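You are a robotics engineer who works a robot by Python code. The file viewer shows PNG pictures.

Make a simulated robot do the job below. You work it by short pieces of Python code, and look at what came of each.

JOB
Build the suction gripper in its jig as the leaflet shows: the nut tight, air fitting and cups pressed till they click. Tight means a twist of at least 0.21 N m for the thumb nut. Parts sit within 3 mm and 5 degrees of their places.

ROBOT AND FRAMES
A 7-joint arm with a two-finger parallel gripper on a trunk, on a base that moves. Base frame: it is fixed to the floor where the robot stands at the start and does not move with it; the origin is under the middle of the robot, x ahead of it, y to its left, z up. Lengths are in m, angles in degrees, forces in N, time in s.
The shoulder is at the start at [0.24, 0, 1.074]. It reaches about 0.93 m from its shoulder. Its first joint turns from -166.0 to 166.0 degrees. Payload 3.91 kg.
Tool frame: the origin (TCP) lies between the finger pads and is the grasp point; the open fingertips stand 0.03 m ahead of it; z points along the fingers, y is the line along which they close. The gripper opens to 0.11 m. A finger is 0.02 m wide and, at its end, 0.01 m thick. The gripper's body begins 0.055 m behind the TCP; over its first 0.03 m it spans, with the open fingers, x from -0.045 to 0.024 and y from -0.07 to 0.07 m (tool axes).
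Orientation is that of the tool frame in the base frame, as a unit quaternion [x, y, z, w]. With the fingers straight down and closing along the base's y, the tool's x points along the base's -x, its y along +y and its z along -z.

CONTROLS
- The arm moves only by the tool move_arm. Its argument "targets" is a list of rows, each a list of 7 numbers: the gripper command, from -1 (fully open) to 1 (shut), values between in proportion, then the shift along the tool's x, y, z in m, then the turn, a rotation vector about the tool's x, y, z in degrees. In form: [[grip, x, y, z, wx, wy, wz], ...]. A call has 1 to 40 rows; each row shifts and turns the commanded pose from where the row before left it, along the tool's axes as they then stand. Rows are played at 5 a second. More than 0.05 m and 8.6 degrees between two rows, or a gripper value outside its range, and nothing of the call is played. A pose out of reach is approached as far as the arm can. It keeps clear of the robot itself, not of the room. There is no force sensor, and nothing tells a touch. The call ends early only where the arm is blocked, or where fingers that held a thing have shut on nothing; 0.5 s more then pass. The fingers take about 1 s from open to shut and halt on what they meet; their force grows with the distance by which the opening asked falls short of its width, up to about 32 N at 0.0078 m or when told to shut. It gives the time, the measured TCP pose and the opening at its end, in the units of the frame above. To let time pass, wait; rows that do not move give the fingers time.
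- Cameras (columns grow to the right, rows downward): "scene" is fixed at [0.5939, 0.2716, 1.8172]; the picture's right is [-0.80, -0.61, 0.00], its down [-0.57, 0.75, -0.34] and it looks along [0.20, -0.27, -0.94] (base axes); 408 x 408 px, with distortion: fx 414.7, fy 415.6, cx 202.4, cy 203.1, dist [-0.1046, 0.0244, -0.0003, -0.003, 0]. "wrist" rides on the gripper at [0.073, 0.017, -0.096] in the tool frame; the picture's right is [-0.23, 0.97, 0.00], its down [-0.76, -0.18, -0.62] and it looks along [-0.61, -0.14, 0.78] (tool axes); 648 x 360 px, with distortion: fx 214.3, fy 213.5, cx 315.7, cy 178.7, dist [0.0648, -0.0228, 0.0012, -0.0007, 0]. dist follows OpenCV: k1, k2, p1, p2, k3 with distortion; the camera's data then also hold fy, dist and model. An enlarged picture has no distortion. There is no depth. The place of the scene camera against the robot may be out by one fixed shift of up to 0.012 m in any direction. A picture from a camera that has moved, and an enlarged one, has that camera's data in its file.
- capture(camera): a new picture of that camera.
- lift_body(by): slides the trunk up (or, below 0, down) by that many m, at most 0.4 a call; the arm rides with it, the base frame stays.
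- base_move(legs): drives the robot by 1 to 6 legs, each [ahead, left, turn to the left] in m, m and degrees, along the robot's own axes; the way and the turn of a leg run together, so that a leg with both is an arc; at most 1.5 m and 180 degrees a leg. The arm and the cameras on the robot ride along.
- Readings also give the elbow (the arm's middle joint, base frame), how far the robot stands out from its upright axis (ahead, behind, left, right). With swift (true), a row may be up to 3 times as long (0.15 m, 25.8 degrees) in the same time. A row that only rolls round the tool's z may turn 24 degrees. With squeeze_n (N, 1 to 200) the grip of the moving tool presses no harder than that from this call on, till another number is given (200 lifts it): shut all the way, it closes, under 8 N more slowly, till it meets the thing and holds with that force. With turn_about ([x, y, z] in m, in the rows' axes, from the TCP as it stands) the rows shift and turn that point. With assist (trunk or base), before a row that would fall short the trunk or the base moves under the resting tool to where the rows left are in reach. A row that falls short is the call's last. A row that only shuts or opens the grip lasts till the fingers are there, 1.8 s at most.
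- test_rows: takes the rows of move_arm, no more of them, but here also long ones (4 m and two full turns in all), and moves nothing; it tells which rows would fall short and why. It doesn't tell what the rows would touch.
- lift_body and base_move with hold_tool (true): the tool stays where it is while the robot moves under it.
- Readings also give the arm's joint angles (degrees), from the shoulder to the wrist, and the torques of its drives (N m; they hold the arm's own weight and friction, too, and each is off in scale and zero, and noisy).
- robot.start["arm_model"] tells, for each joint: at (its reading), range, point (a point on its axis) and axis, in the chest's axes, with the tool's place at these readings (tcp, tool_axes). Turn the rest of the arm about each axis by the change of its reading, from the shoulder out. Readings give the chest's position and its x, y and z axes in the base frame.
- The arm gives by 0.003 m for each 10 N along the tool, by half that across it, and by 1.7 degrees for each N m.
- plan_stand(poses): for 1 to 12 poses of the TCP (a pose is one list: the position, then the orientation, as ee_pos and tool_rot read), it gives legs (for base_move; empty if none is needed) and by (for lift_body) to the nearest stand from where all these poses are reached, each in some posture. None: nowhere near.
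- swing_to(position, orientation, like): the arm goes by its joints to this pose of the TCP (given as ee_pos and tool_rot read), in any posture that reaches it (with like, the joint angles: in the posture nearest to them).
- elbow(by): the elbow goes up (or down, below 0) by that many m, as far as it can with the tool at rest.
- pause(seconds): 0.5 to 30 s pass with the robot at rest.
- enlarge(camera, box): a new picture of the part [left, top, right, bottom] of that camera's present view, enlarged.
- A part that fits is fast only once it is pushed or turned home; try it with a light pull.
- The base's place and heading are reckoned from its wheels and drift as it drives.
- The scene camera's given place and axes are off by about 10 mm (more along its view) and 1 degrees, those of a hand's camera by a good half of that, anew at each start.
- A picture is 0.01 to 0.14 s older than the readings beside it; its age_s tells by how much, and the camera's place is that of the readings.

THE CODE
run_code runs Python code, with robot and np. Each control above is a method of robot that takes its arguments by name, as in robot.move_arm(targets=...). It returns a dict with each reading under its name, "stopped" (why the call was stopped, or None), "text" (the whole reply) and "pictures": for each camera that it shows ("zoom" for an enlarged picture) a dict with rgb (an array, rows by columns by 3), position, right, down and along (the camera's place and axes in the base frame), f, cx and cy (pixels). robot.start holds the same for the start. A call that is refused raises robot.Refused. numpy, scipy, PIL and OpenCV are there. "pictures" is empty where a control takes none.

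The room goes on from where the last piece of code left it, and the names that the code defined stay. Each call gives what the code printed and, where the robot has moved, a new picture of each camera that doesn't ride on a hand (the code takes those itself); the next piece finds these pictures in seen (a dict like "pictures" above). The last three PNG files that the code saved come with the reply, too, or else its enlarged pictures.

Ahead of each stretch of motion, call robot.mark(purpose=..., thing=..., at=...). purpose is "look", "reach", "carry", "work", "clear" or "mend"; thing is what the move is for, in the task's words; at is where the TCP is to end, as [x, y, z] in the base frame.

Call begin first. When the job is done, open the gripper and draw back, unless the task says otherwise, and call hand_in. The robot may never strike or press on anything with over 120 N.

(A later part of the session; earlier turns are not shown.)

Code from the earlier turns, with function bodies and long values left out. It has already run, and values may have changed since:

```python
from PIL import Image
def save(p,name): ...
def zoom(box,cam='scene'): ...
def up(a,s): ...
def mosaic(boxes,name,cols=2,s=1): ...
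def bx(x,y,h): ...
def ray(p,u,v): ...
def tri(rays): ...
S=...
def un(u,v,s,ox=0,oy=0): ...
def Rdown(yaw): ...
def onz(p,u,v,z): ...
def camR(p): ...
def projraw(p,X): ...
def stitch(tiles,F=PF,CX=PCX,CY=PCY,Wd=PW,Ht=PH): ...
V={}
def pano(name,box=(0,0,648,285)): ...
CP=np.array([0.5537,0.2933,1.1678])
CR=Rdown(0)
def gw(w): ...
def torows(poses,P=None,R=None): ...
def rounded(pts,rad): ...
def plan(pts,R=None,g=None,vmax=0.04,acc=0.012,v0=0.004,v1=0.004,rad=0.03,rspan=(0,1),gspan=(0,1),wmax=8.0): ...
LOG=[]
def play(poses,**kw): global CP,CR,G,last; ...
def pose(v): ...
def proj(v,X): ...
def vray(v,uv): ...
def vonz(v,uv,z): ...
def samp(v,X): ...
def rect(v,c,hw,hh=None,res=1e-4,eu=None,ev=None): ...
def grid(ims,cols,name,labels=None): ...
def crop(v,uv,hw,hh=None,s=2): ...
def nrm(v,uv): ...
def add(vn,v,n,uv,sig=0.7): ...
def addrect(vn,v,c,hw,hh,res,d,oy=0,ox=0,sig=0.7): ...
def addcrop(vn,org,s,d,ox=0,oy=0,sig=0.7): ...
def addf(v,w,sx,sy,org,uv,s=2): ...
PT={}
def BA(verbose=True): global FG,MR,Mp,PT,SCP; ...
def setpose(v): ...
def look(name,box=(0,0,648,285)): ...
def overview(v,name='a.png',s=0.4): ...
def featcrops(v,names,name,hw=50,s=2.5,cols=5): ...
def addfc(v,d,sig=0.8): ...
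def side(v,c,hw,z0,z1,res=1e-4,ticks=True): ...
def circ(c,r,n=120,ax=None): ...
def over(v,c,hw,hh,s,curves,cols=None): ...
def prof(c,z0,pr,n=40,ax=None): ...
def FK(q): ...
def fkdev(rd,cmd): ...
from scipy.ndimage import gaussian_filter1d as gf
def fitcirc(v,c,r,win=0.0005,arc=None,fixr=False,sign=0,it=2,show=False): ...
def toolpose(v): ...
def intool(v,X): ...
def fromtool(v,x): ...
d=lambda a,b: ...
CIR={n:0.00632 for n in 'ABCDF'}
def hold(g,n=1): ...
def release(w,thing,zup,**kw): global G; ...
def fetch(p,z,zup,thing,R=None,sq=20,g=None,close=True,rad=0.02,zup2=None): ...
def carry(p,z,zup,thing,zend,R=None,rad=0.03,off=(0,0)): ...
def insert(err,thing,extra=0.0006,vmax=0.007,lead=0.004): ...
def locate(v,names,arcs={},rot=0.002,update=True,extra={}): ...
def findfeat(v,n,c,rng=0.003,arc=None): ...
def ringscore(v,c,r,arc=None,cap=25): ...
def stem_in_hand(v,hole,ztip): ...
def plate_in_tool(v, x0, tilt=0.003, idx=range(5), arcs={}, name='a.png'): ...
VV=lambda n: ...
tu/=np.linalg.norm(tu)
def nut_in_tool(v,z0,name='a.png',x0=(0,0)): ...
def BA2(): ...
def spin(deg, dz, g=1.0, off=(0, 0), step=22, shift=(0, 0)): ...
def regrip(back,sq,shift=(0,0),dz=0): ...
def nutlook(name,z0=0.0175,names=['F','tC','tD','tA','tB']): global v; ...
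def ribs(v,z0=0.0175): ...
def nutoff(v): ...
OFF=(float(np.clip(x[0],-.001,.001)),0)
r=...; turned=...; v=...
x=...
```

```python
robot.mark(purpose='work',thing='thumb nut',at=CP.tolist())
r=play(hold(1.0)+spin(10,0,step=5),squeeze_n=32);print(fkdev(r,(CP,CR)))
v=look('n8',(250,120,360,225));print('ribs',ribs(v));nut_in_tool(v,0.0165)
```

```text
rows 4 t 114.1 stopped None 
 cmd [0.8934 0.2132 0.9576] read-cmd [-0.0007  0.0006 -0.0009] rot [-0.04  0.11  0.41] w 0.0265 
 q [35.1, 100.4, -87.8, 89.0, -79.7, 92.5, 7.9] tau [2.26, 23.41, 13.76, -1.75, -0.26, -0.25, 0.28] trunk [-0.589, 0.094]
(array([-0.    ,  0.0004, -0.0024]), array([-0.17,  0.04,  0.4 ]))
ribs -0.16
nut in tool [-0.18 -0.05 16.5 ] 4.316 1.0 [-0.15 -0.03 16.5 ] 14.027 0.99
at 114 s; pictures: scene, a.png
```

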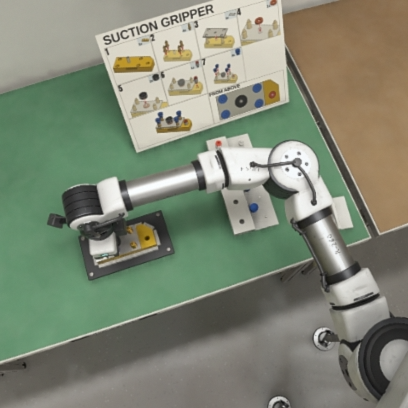

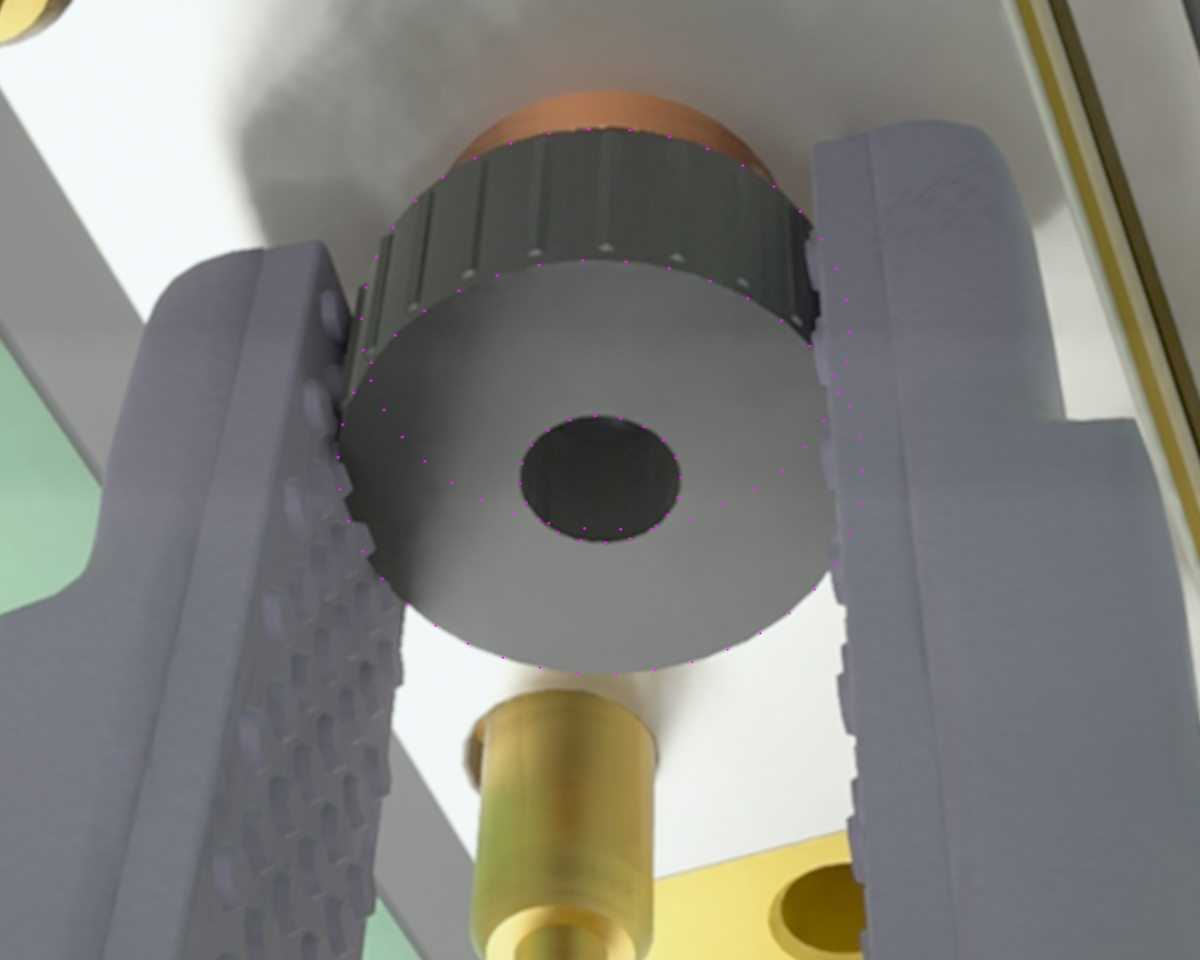

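```python
robot.mark(purpose='work',thing='thumb nut',at=CP.tolist())
r=play(spin(12,0,step=5));print(fkdev(r,(CP,CR)))
v=look('n9',(250,120,360,225));print('ribs',ribs(v));nut_in_tool(v,0.0165)
print('tau7 free',np.mean([l[2]['joint torques'][6] for l in LOG[:-3]]),np.std([l[2]['joint torques'][6] for l in LOG[:-3]]))
```

```text
rows 4 t 115.3 stopped None 
 cmd [0.8934 0.2132 0.9576] read-cmd [-0.0007  0.0006 -0.001 ] rot [-0.14  0.08  0.44] w 0.0265 
 q [35.1, 101.0, -88.4, 89.1, -79.1, 91.8, 19.9] tau [0.35, 23.53, 13.55, -1.82, 0.81, -0.21, 0.29] trunk [-0.589, 0.094]
(array([-0.0003,  0.0013, -0.0025]), array([-0.1 , -0.02,  0.41]))
ribs -0.07
nut in tool [-0.18 -0.04 16.5 ] 4.316 1.0 [-0.15 -0.01 16.5 ] 14.025 0.97
tau7 free -0.005609756097560977 0.05123112528045316
at 115 s; pictures: scene, a.png
```

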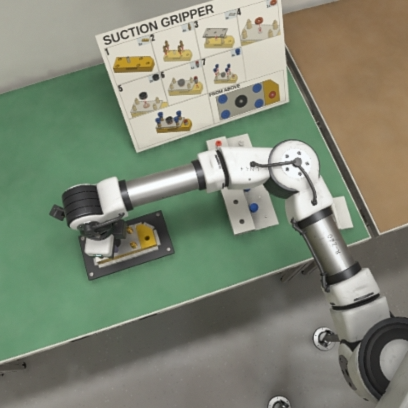

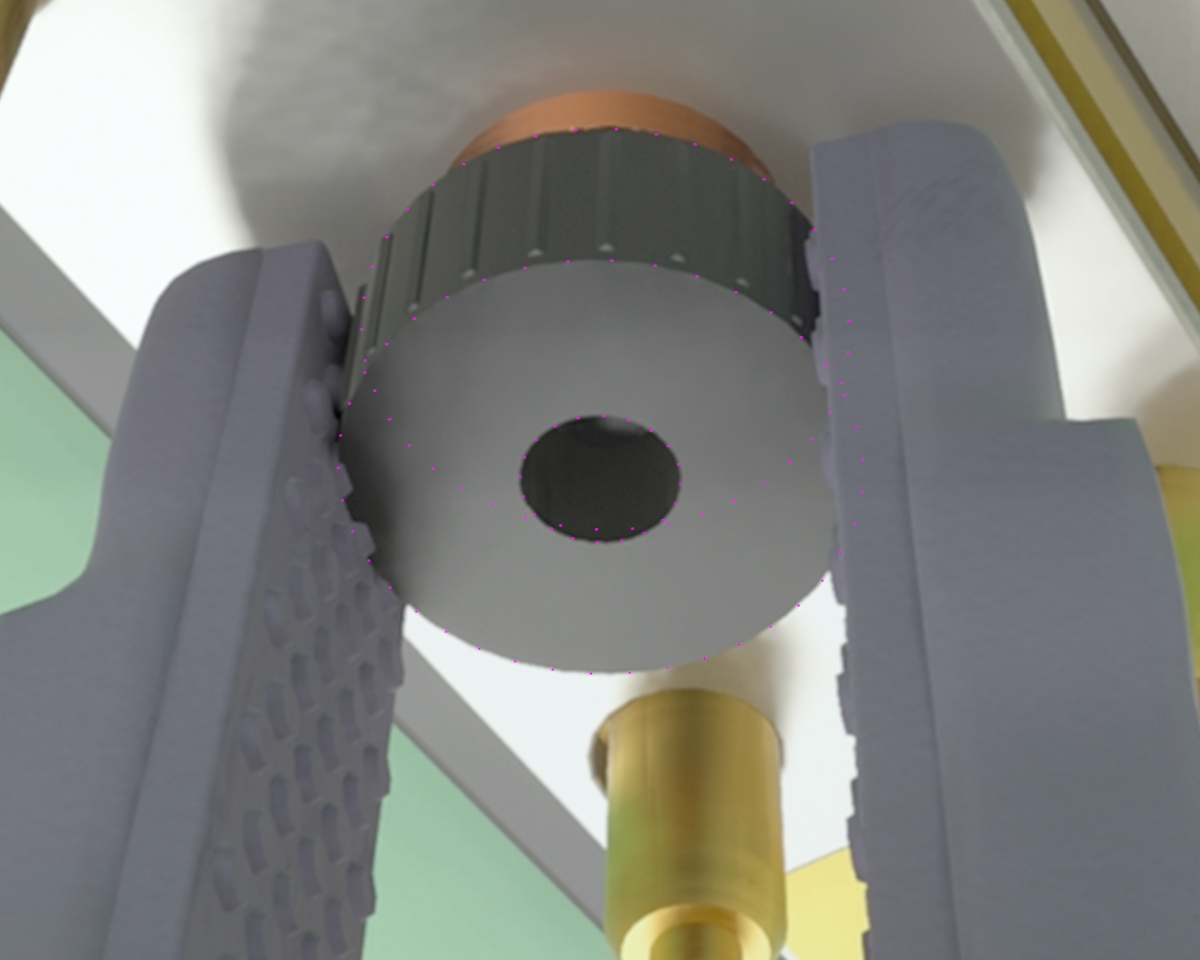

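```python
robot.mark(purpose='work',thing='thumb nut',at=CP.tolist())
r=play(spin(20,0,step=7));print(fkdev(r,(CP,CR)))
v=look('n10',(250,120,360,225));print('ribs',ribs(v));nut_in_tool(v,0.0165)
```

```text
rows 4 t 116.3 stopped None 
 cmd [0.8934 0.2132 0.9576] read-cmd [-0.0007  0.0006 -0.001 ] rot [-0.13  0.1   0.82] w 0.0261 
 q [35.1, 101.0, -88.4, 89.1, -79.1, 91.8, 39.5] tau [-0.18, 23.06, 13.67, -0.72, 0.84, -0.35, 0.69] trunk [-0.589, 0.094]
(array([-0.0003,  0.0013, -0.0025]), array([-0.1 , -0.02,  0.81]))
ribs -1.27
nut in tool [-0.25 -0.02 16.5 ] 4.314 1.0 [-0.21 -0.04 16.5 ] 14.036 0.94
at 116 s; pictures: scene, a.png
```

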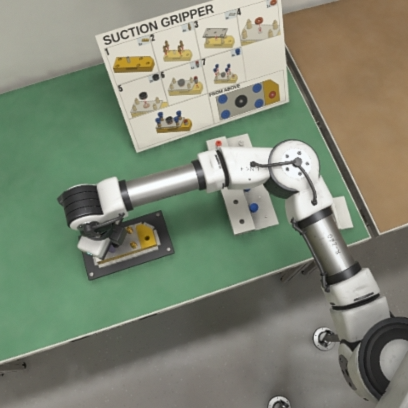

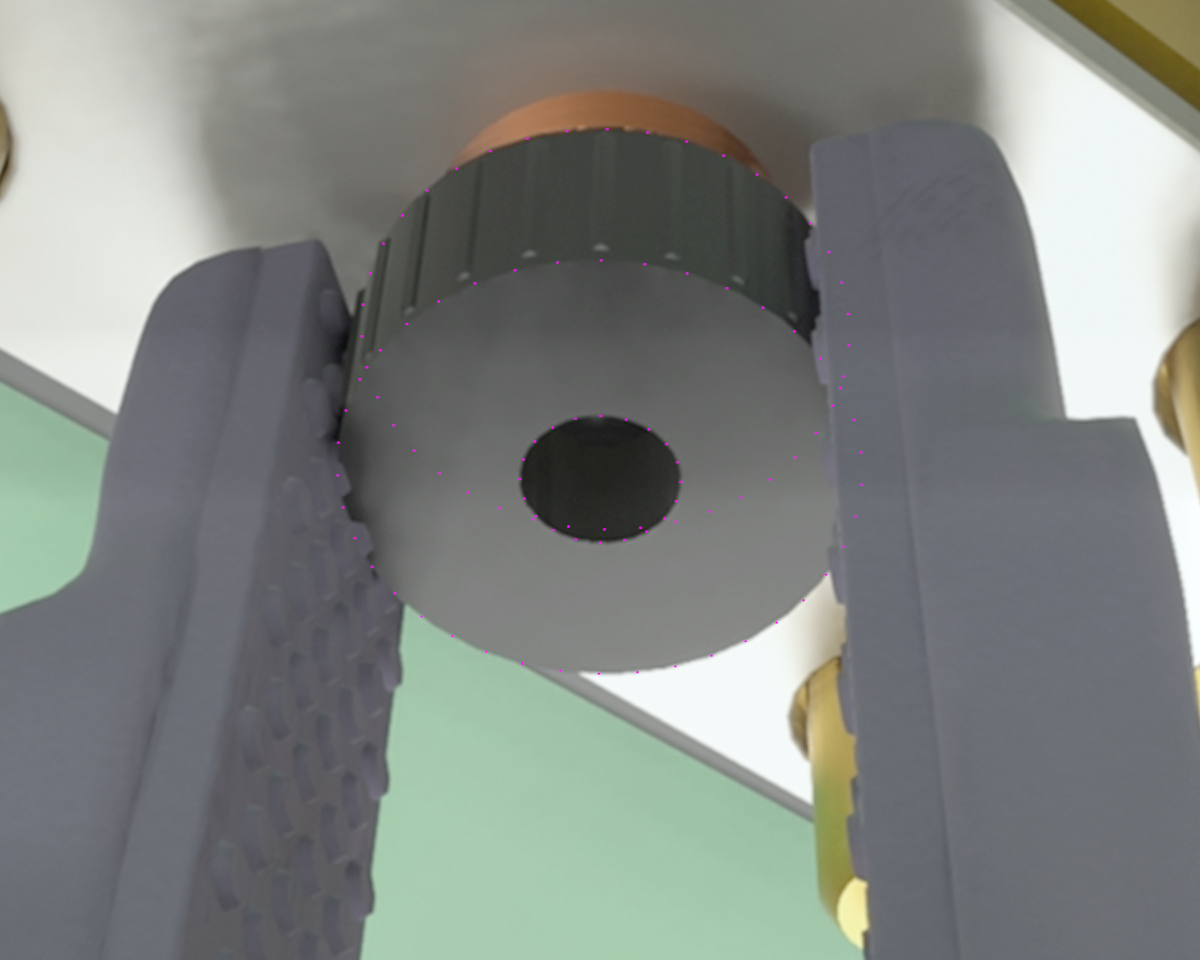

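```python
print('yaw',(CR*Rdown(0).inv()).as_rotvec(degrees=True))
release(0.036,'thumb nut',0.992)
fetch(PT['fit']+[0.0005,-0.0003,0],0.9312,0.995,'air fitting',R=Rdown(-126),g=gw(0.030),close=False,zup2=0.98,sq=32)
v=look('gf',(60,0,600,285));overview(v,'b.png')
CIR['fit']=.0029
locate(v,['fit','hs4','hs3','c3','c4'],update=False)
FIT=[(0,.0075),(.001,.008),(.015,.008),(.016,.007),(.021,.0072)]
zt=PT['t1'][2];print(intool(v,PT['fit']),PT['fit'][2]-zt)
grid([over(x,PT['fit']-[0,0,.01],190,200,2,prof(PT['fit'],zt,FIT)) for x in (v,V['gw'])],2,'a.png')
```

```text
yaw [   0.    0. -166.]
rows 1 t 117.1 stopped None 
 cmd [0.8934 0.2132 0.9576] read-cmd [-0.001   0.0021  0.0006] rot [0.   0.   0.25] w 0.0364 
 q [35.1, 101.1, -88.5, 89.2, -79.1, 91.7, 40.2] tau [1.41, 23.96, 13.15, -1.68, -0.05, -0.12, 0.05] trunk [-0.589, 0.094]
rows 14 t 120.3 stopped None 
 cmd [ 0.8558 -0.1262  0.9312] read-cmd [ 0.001   0.001  -0.0003] rot [0.1  0.05 0.  ] w 0.0304 
 q [69.4, 95.1, -86.4, 87.4, -84.8, 93.9, -35.8] tau [1.26, 23.77, 13.3, -1.09, -0.12, -0.22, -0.06] trunk [-0.589, 0.094]
(array([ 0.0003,  0.0005, -0.0023]), array([0.22, 0.17, 0.13]))
located with ['fit', 'hs4', 'hs3', 'c3', 'c4'] dev [-0.07 -0.   -1.33] [0.22 0.09 0.09] block [0. 0.] 0.0 res [-0.3  0.4  0.5 -0.3 -0.3 -0.   0.2 -0.   0.1 -0. ]
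[-0.00003079 -0.00047913  0.01220627] 0.021261581505953364
at 120 s; pictures: scene, b.png, a.png
```

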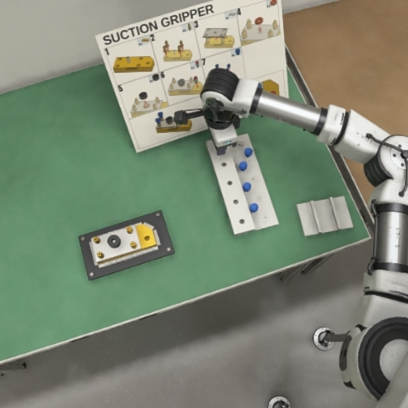

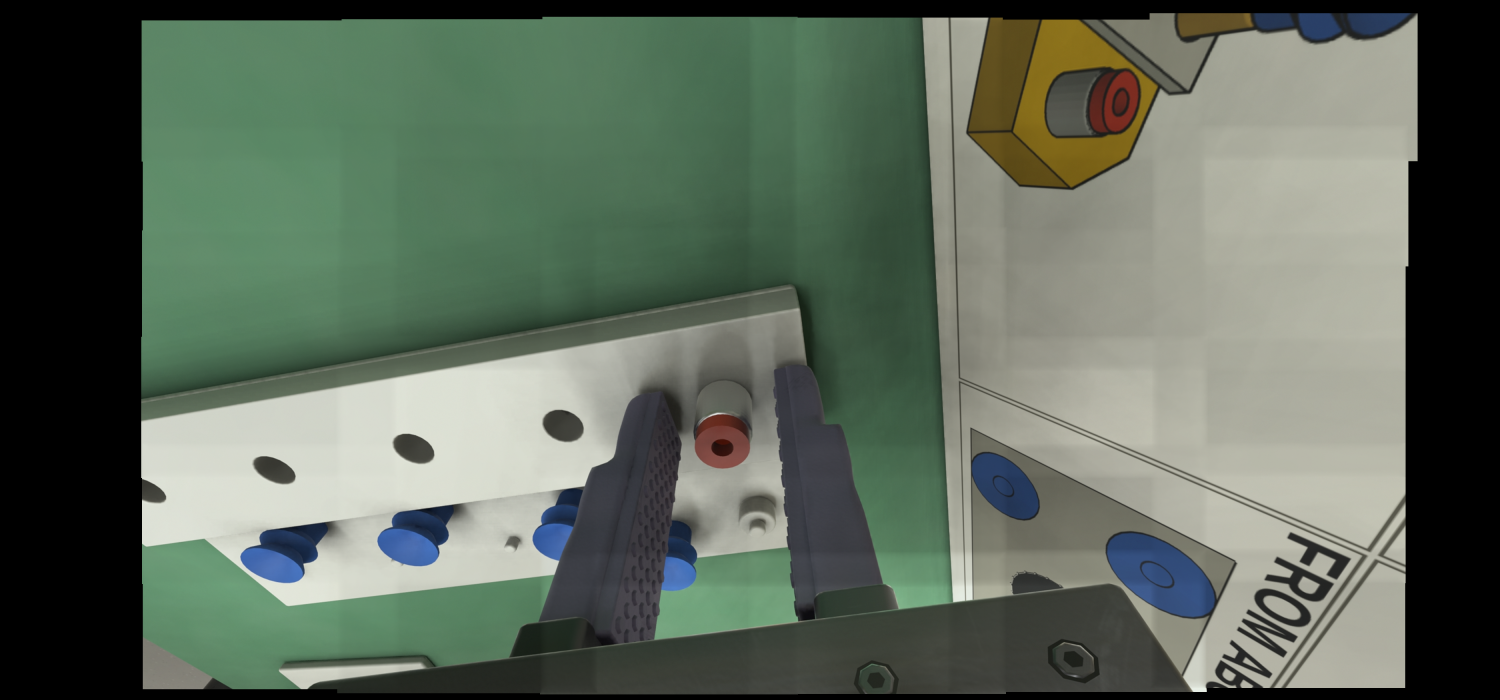

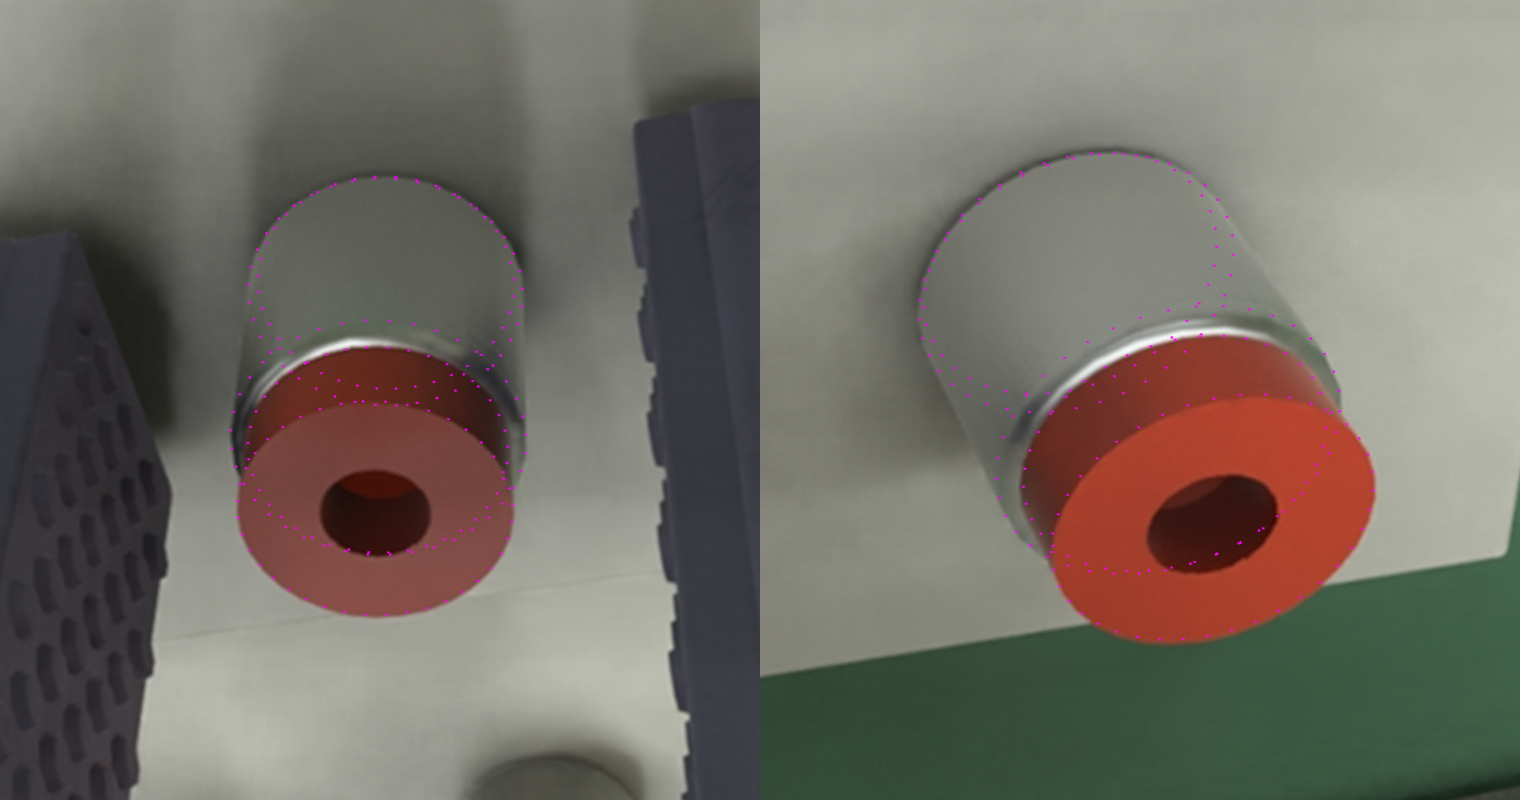

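```python
robot.mark(purpose='reach',thing='air fitting',at=CP.tolist())
r=play(hold(1.0),squeeze_n=200)
def fit_in_hand(v,z0=0.0122,name='a.png'):
    c1,r1,q1=findfeat(v,'fit',fromtool(v,[0,0,z0]),0.003);c1b,r1b,qb=fitcirc(v,c1,.0072,.0003,arc=[(-50,70),(130,230)])
    ax=toolpose(v)[1][:,2]
    c2,r2,q2=fitcirc(v,c1+ax*.0205,0.008,0.0006,arc=[(-35,65)],fixr=True)
    print('top in tool',(intool(v,c1)*1e3).round(2),round(r1b*1e3,3),round(qb,2),'bottom',(intool(v,c2)*1e3).round(2),round(q2,2),'\nvs port top',((c1-PT['F'])*1e3).round(2),'bottom',((c2-PT['F'])*1e3).round(2))
    o,d=vray(v,proj(v,c1));t=((PT['F']-o)[:2]@d[:2])/(d[:2]@d[:2]);print('top on axis',((o+t*d-PT['F'])*1e3).round(2))
    grid([over(v,c2,220,240,2,[circ(c1,r1b,30),circ(c2,r2,60),circ(PT['F'],.00632,40)],[(255,0,255)]*2+[(0,255,255)])],1,name)
    return c1,c2
if 0.012<r['gripper_width']<0.017:
    v=look('gf2',(250,120,360,225));fit_in_hand(v)
    carry(PT['F'],0.9612,0.986,'air fitting',0.942,off=(0.0005,-0.0009),rad=0.025)
    v=look('hf',(110,0,520,270));overview(v,'b.png')
    locate(v,['F','tC','tD','scnr','scfr'],arcs=dict(F=[(-80,80)]))
    c1,c2=fit_in_hand(v)
```

```text
rows 1 t 121.1 stopped None 
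 cmd [ 0.8558 -0.1262  0.9312] read-cmd [0.0025 0.0008 0.0006] rot [0.1  0.05 0.  ] w 0.0145 
 q [69.3, 95.1, -86.4, 87.3, -84.9, 93.8, -35.8] tau [1.74, 24.11, 14.12, -1.0, -0.02, -0.23, 0.02] trunk [-0.589, 0.094]
top in tool [-0.85 -0.05 12.2 ] 7.249 0.99 bottom [-0.95 -0.05 32.7 ] 1.0 
vs port top [   9.09 -288.13   10.52] bottom [   9.04 -288.22   -9.98]
top on axis [ 144.07 -180.25  220.14]
rows 12 t 123.9 stopped None 
 cmd [0.8467 0.1604 0.9612] read-cmd [-0.0002  0.0013  0.0017] rot [0.1  0.05 0.  ] w 0.0145 
 q [46.6, 100.4, -84.7, 101.3, -78.6, 92.9, 1.4] tau [1.78, 20.94, 13.8, -1.75, -0.08, -0.29, -0.08] trunk [-0.589, 0.094]
(array([-0.0005,  0.0011,  0.001 ]), array([0.23, 0.03, 0.08]))
located with ['F', 'tC', 'tD', 'scnr', 'scfr'] dev [-0.47  1.4   1.12] [0.22 0.09 0.11] block [0.01 0.27] -0.2 res [-0.  -0.1 -0.7  0.   1.4 -0.  -4.4  0.3  0.9 -0.2]
top in tool [-0.82 -0.04 12.2 ] 7.221 0.97 bottom [-0.55  0.52 32.7 ] 0.71 
vs port top [-0.32 -0.53 41.64] bottom [ 0.26 -0.56 21.14]
top on axis [ 0.14 -0.17 42.35]
at 124 s; pictures: scene, b.png, a.png
```

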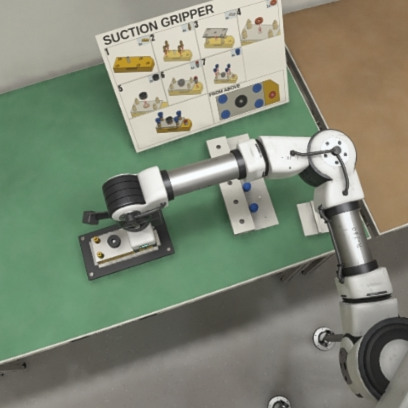

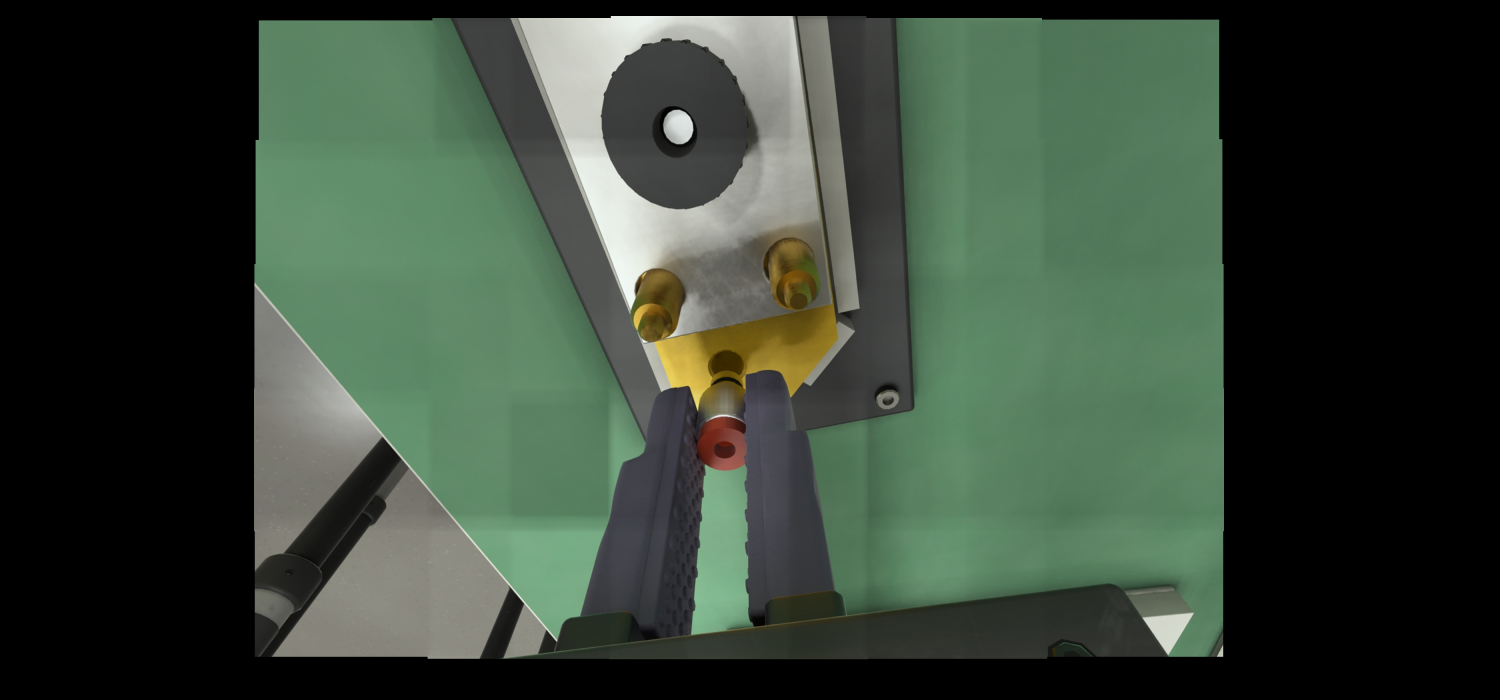

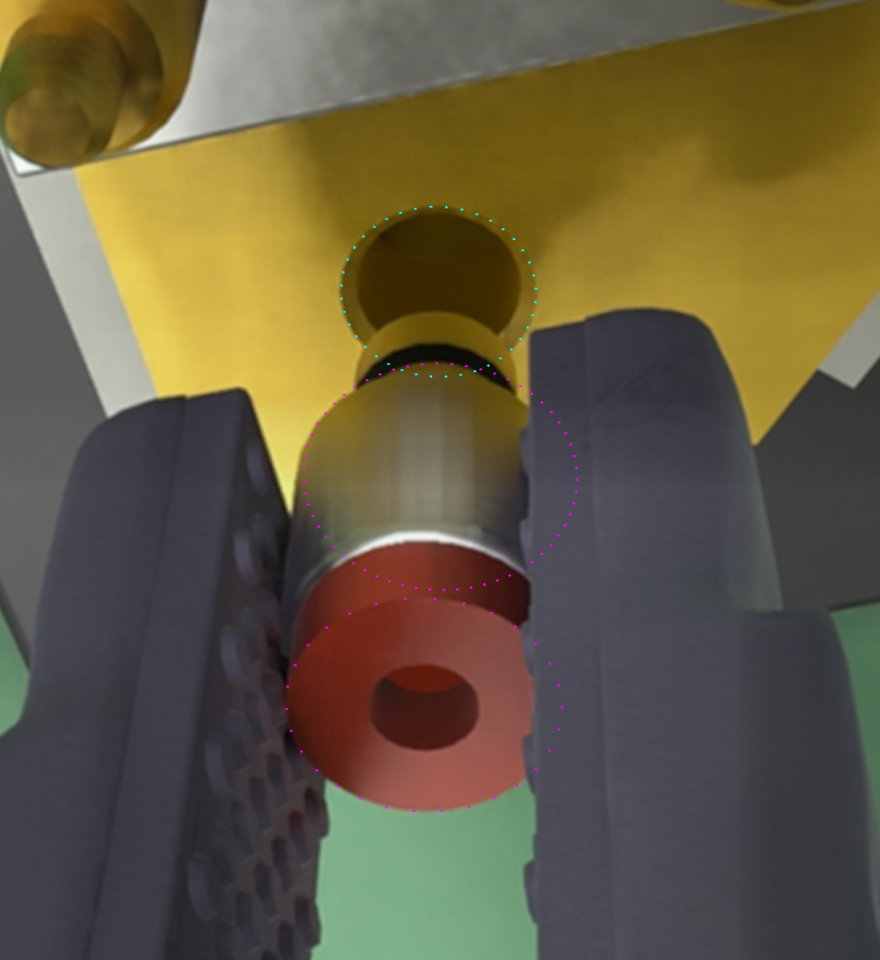

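```python
locate(v,['F','tC','tD','stud','scfr'],arcs=dict(F=[(-80,80)]))
c1,c2=fit_in_hand(v,0.0119)
for hh in (.031,.032,.033):
    c3,r3,q3=fitcirc(v,c1-[0,0,hh],0.005,0.0007,arc=[(-60,60)],fixr=True);print(hh,intool(v,c3),q3,c3-PT['F'])
for n in ('gf','gw'): print(fitcirc(V[n],PT['fit'],.0072,.0003))
```

```text
located with ['F', 'tC', 'tD', 'stud', 'scfr'] dev [-0.62  0.79  0.44] [0.25 0.08 0.15] block [ 0.34 -0.51] -0.28 res [-0.9  0.1  1.3  0.1  0.6 -1.3 -2.2  0.3  0.1  0. ]
top in tool [-0.58  0.03 11.9 ] 7.199 0.97 bottom [-0.38  0.6  32.4 ] 0.68 
vs port top [-0.35 -0.7  41.26] bottom [ 0.2  -0.78 20.76]
top on axis [ 0.21 -0.26 42.12]
0.031 [-0.0001336   0.00015762  0.04289938] 0.975 [-0.00002337 -0.00028323  0.0102578 ]
0.032 [-0.00070071 -0.00000425  0.04389845] 0.975 [-0.0004881  -0.00064376  0.0092578 ]
0.033 [-0.00126916 -0.00015831  0.04489748] 0.975 [-0.00094727 -0.00100995  0.0082578 ]
(array([ 0.85539774, -0.1258672 ,  0.91766361]), np.float64(0.0072140268078459135), 0.9583333333333334)
(array([ 0.85531121, -0.12593117,  0.91766361]), np.float64(0.007205164189328913), 0.9666666666666667)
at 124 s; pictures: a.png
```

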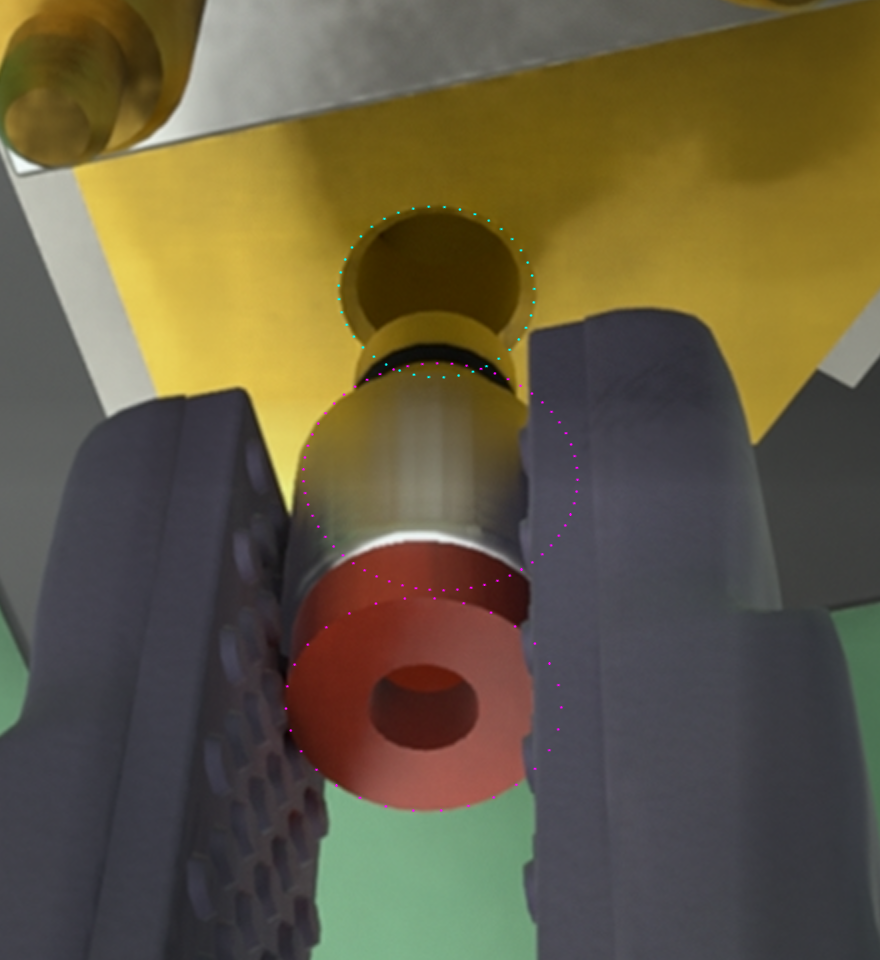

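```python
tg=CP+[0.0003,0.0004,-0.0203];Zseat=tg[2]
robot.mark(purpose='work',thing='air fitting',at=tg.tolist())
r=play([(1.0,np.array([tg[0],tg[1],CP[2]-dz]),CR) for dz in (0.004,0.009,0.014,0.018,0.021,0.0235,0.0255)]);print(fkdev(r,(CP,CR)))
def wrench(rd,ref):
    # force that the hand puts on things, from the change of the drive torques
    q=np.array(rd['joint angles']);p0,R0=FK(q);J=np.array([(FK(q+np.eye(7)[i]*.01)[0]-p0)/np.radians(.01) for i in range(7)])
    w=1/np.array([.4,.5,.4,.3,.07,.07,.05]);return np.linalg.lstsq(J*w[:,None],(np.array(rd['joint torques'])-ref['joint torques'])*w,rcond=None)[0].round(1)
print('force',wrench(r,V['hf']['read']))
v=look('if',(200,0,430,270))
locate(v,['tC','tD','stud','scfr'],update=False)
c1,c2=fit_in_hand(v,0.0119)
```

```text
rows 7 t 125.5 stopped None 
 cmd [0.847  0.1608 0.9357] read-cmd [-0.0016 -0.0001  0.007 ] rot [ 0.1 -0.2  0.1] w 0.0145 
 q [46.5, 99.0, -86.6, 101.9, -80.5, 91.3, 1.7] tau [1.18, 14.87, 4.5, -0.71, 0.07, -0.32, -0.09] trunk [-0.589, 0.094]
(array([0.0003, 0.0012, 0.0053]), array([ 0.1 , -0.08,  0.07]))
force [ -0.3   0.5 -22.4]
located with ['tC', 'tD', 'stud', 'scfr'] dev [-0.36  1.37  6.15] [ 0.12 -0.14  0.11] block [0.26 0.19] -0.32 res [ 0.8  0.5 -0.  -1.7 -0.6  0.2 -0.  -0.1]
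top in tool [-0.58  0.02 11.9 ] 7.213 0.97 bottom [-0.75  0.04 32.4 ] 1.0 
vs port top [ 0.25  0.25 21.48] bottom [0.22 0.15 0.98]
top on axis [-0.03  0.03 21.04]
at 126 s; pictures: scene, a.png
```

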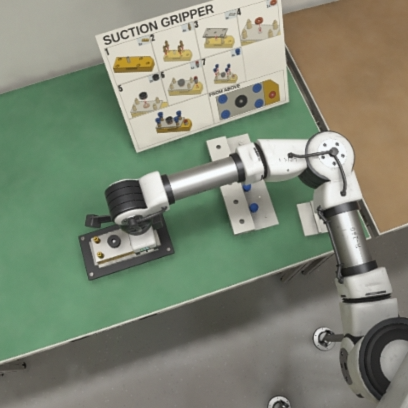

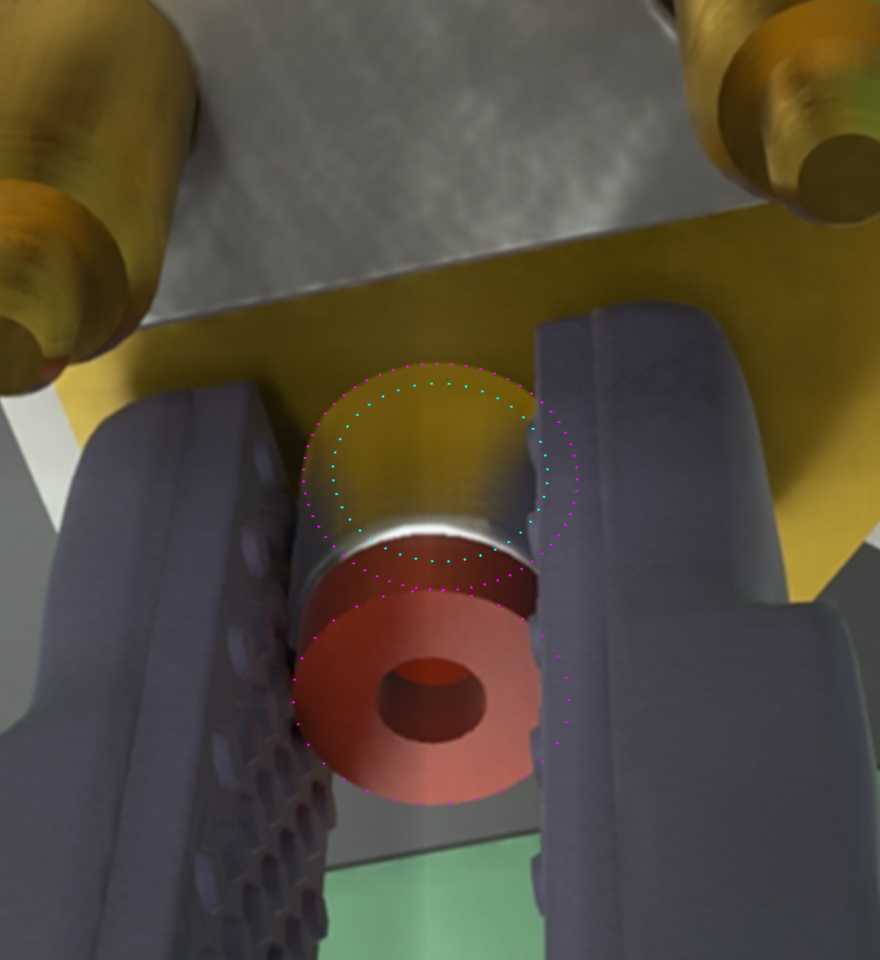

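```python
zn=toolpose(v)[0][2]-0.0006
robot.mark(purpose='work',thing='air fitting',at=[float(CP[0]),float(CP[1]),float(zn+0.002)])
r=play([(1.0,np.array([CP[0],CP[1],zz]),CR) for zz in (zn-0.002,zn+0.0005,zn+0.002)]);print(fkdev(r,(CP,CR)))
print('force',wrench(r,V['hf']['read']))
v=look('pf',(200,0,430,270))
locate(v,['tC','tD','stud','scfr'],update=False)
c1,c2=fit_in_hand(v,0.0119)
print({n:(v['ob'][n]-V['if']['ob'][n]).round(1) for n in v['ob'] if n in V['if']['ob']})
```

```text
rows 3 t 126.3 stopped None 
 cmd [0.847  0.1608 0.9433] read-cmd [-0.0015 -0.0001 -0.0006] rot [ 0.1 -0.2  0.1] w 0.0145 
 q [46.6, 99.1, -86.5, 102.0, -80.3, 91.3, 1.7] tau [2.81, 20.34, 13.5, -0.77, 0.44, 0.42, 0.01] trunk [-0.589, 0.094]
(array([-0.0004,  0.0012, -0.0011]), array([ 0.2 , -0.05,  0.09]))
force [-4.1 -1.5  0.2]
located with ['tC', 'tD', 'stud', 'scfr'] dev [-0.38  1.24 -1.41] [ 0.21 -0.1   0.13] block [0.16 0.08] -0.32 res [ 0.6  0.4 -0.  -1.8 -0.5  0.2  0.  -0. ]
top in tool [-0.58  0.02 11.9 ] 7.212 0.97 bottom [-0.75  0.05 32.4 ] 1.0 
vs port top [ 0.22  0.13 21.46] bottom [0.18 0.06 0.96]
top on axis [ 0.02 -0.02 21.15]
{'tC': array([-0.4,  0.8]), 'tD': array([-0.4,  0.4]), 'stud': array([-0.2,  0.5]), 'scfr': array([0.2, 0.2])}
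at 126 s; pictures: scene, a.png
```

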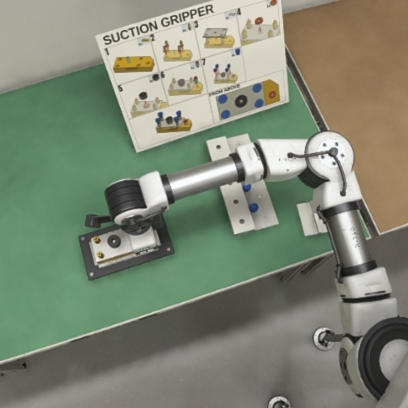

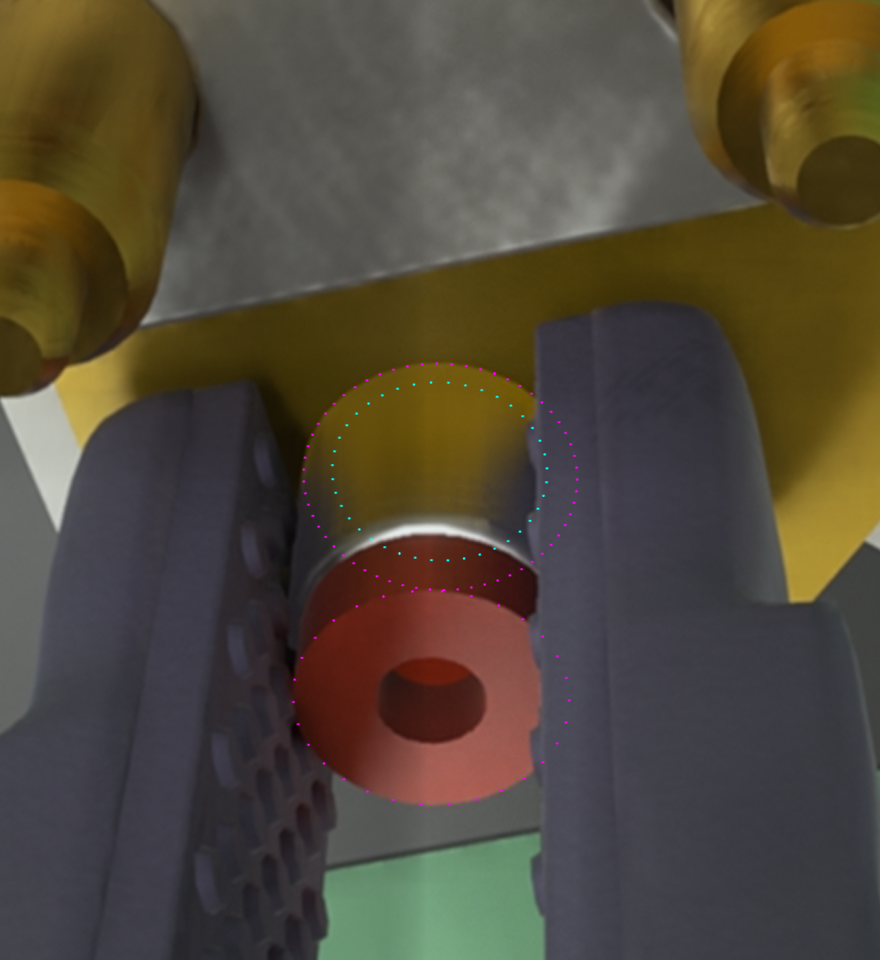

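```python
robot.mark(purpose='work',thing='air fitting',at=(CP+[0,0,.002]).tolist())
r=play([(1.0,CP+[0,0,.002],CR)]);print(fkdev(r,(CP,CR)))
print('force',wrench(r,V['hf']['read']))
v=look('pf2',(200,0,430,270))
locate(v,['tC','tD','stud','scfr'],update=False)
c1,c2=fit_in_hand(v,0.0119)
print({n:(v['ob'][n]-V['if']['ob'][n]).round(1) for n in v['ob'] if n in V['if']['ob']})
```

```text
rows 1 t 126.7 stopped None 
 cmd [0.847  0.1608 0.9453] read-cmd [-0.0014 -0.0001 -0.0026] rot [0.2  0.1  0.16] w 0.0145 
 q [46.6, 99.1, -86.5, 101.9, -80.3, 91.4, 1.6] tau [2.3, 23.56, 16.58, -1.64, 0.18, -0.06, -0.04] trunk [-0.589, 0.094]
(array([-0.0001,  0.0005, -0.003 ]), array([0.13, 0.  , 0.09]))
force [-1.7 -0.4  7.9]
located with ['tC', 'tD', 'stud', 'scfr'] dev [-0.34  1.28 -3.42] [ 0.15 -0.05  0.13] block [0.18 0.1 ] -0.33 res [ 0.7  0.4 -0.  -1.8 -0.5  0.2 -0.  -0.1]
top in tool [-0.59  0.02 11.9 ] 7.219 0.97 bottom [-0.74  0.05 32.4 ] 1.0 
vs port top [ 0.25  0.17 21.46] bottom [0.2  0.08 0.96]
top on axis [ 0.02 -0.02 21.09]
{'tC': array([-0.5,  1.5]), 'tD': array([-0.5,  0.9]), 'stud': array([-0.3,  1.2]), 'scfr': array([0.1, 0. ])}
at 127 s; pictures: scene, a.png
```

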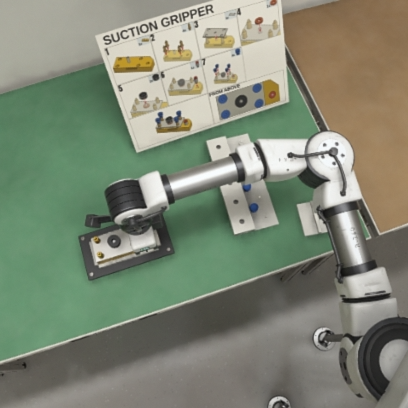

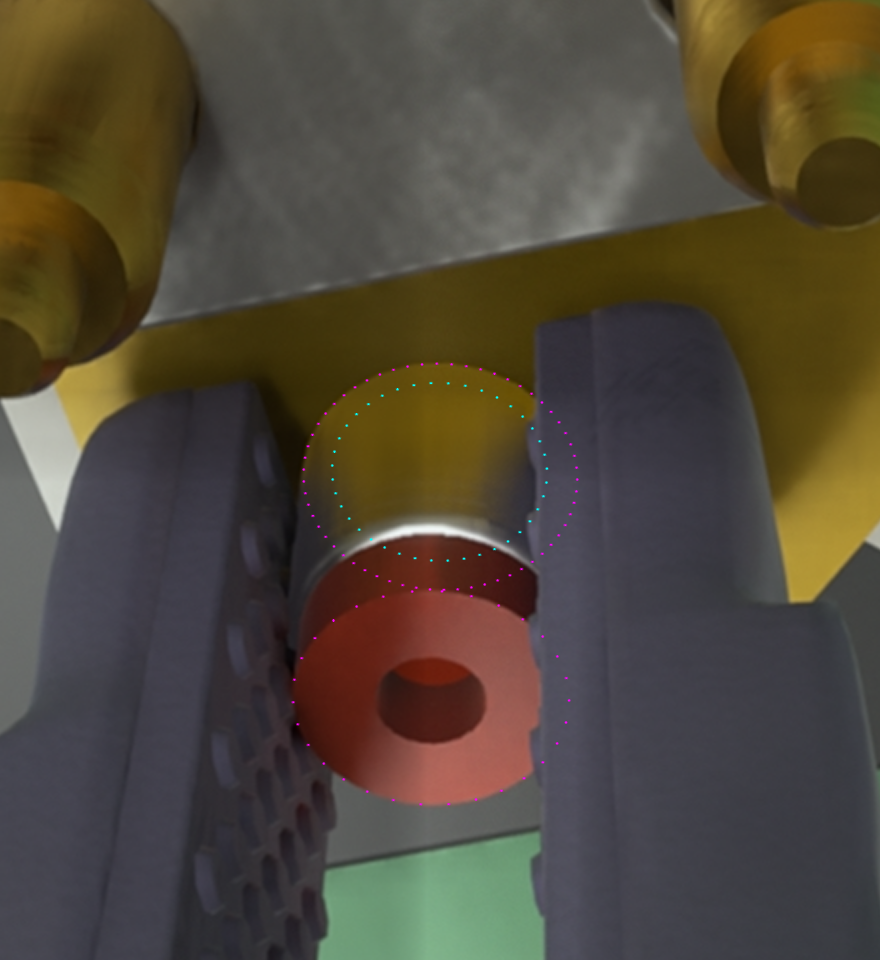

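```python
release(0.029,'air fitting',0.992)
robot.mark(purpose='reach',thing='first cup',at=[float(PT['c1'][0]),float(PT['c1'][1]),0.921])
p=PT['c1']-0.0008*tu
r=play(plan([[CP[0],CP[1],0.985],[p[0],p[1],0.968],[p[0],p[1],0.9385]],Rdown(-128.2),gw(0.031),rad=0.02,rspan=(.15,.8),gspan=(.2,.7)));print(fkdev(r,(CP,CR)))
v=look('hc1',(150,20,640,250));overview(v,'b.png')
locate(v,['c1','c2','c3','hs1','hs2','hs3'],update=False)
print('cup in tool',intool(v,PT['c1']))
CUP=[(0,.006),(.0115,.0095),(.021,.01)];zc0=PT['c1'][2]-.021
grid([over(x,PT[n]-[0,0,.01],190,200,2,prof(PT[n],zc0,CUP)) for x,n in ((v,'c1'),(V['gn'],'c3'))],2,'a.png')
S['j2']=zoom(bx(125,243,34));S['j2']['o'],S['j2']['R']=SCP;Image.fromarray(up(S['j2']['rgb'],2.2)).save('c.png')
```

```text
rows 1 t 127.5 stopped None 
 cmd [0.847  0.1608 0.9453] read-cmd [0.001  0.0009 0.0016] rot [0.2  0.1  0.16] w 0.0296 
 q [46.5, 99.3, -86.3, 101.8, -80.1, 91.6, 1.6] tau [1.82, 21.05, 13.79, -1.67, 0.0, -0.19, -0.08] trunk [-0.589, 0.094]
rows 11 t 130.1 stopped None 
 cmd [ 0.694  -0.0467  0.9385] read-cmd [-0.0012 -0.0006 -0.0001] rot [-0.16 -0.2   0.51] w 0.0296 
 q [88.7, 94.5, -81.0, 126.0, -81.3, 94.7, -14.2] tau [1.41, 17.94, 11.87, -1.51, -0.09, -0.23, 0.09] trunk [-0.589, 0.094]
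(array([-0.0011, -0.0015, -0.0027]), array([-0.26, -0.06,  0.38]))
located with ['c1', 'c2', 'c3', 'hs1', 'hs2', 'hs3'] dev [-1.4  -1.18 -2.43] [-0.31 -0.09  0.48] block [0. 0.] 0.0 res [-0.2  0.1 -0.2  0.6  0.2 -0.5  0.4 -0.3 -0.3  0.2  0.1 -0. ]
cup in tool [0.00269829 0.00024538 0.03283825]
at 130 s; pictures: scene, b.png, a.png, c.png
```

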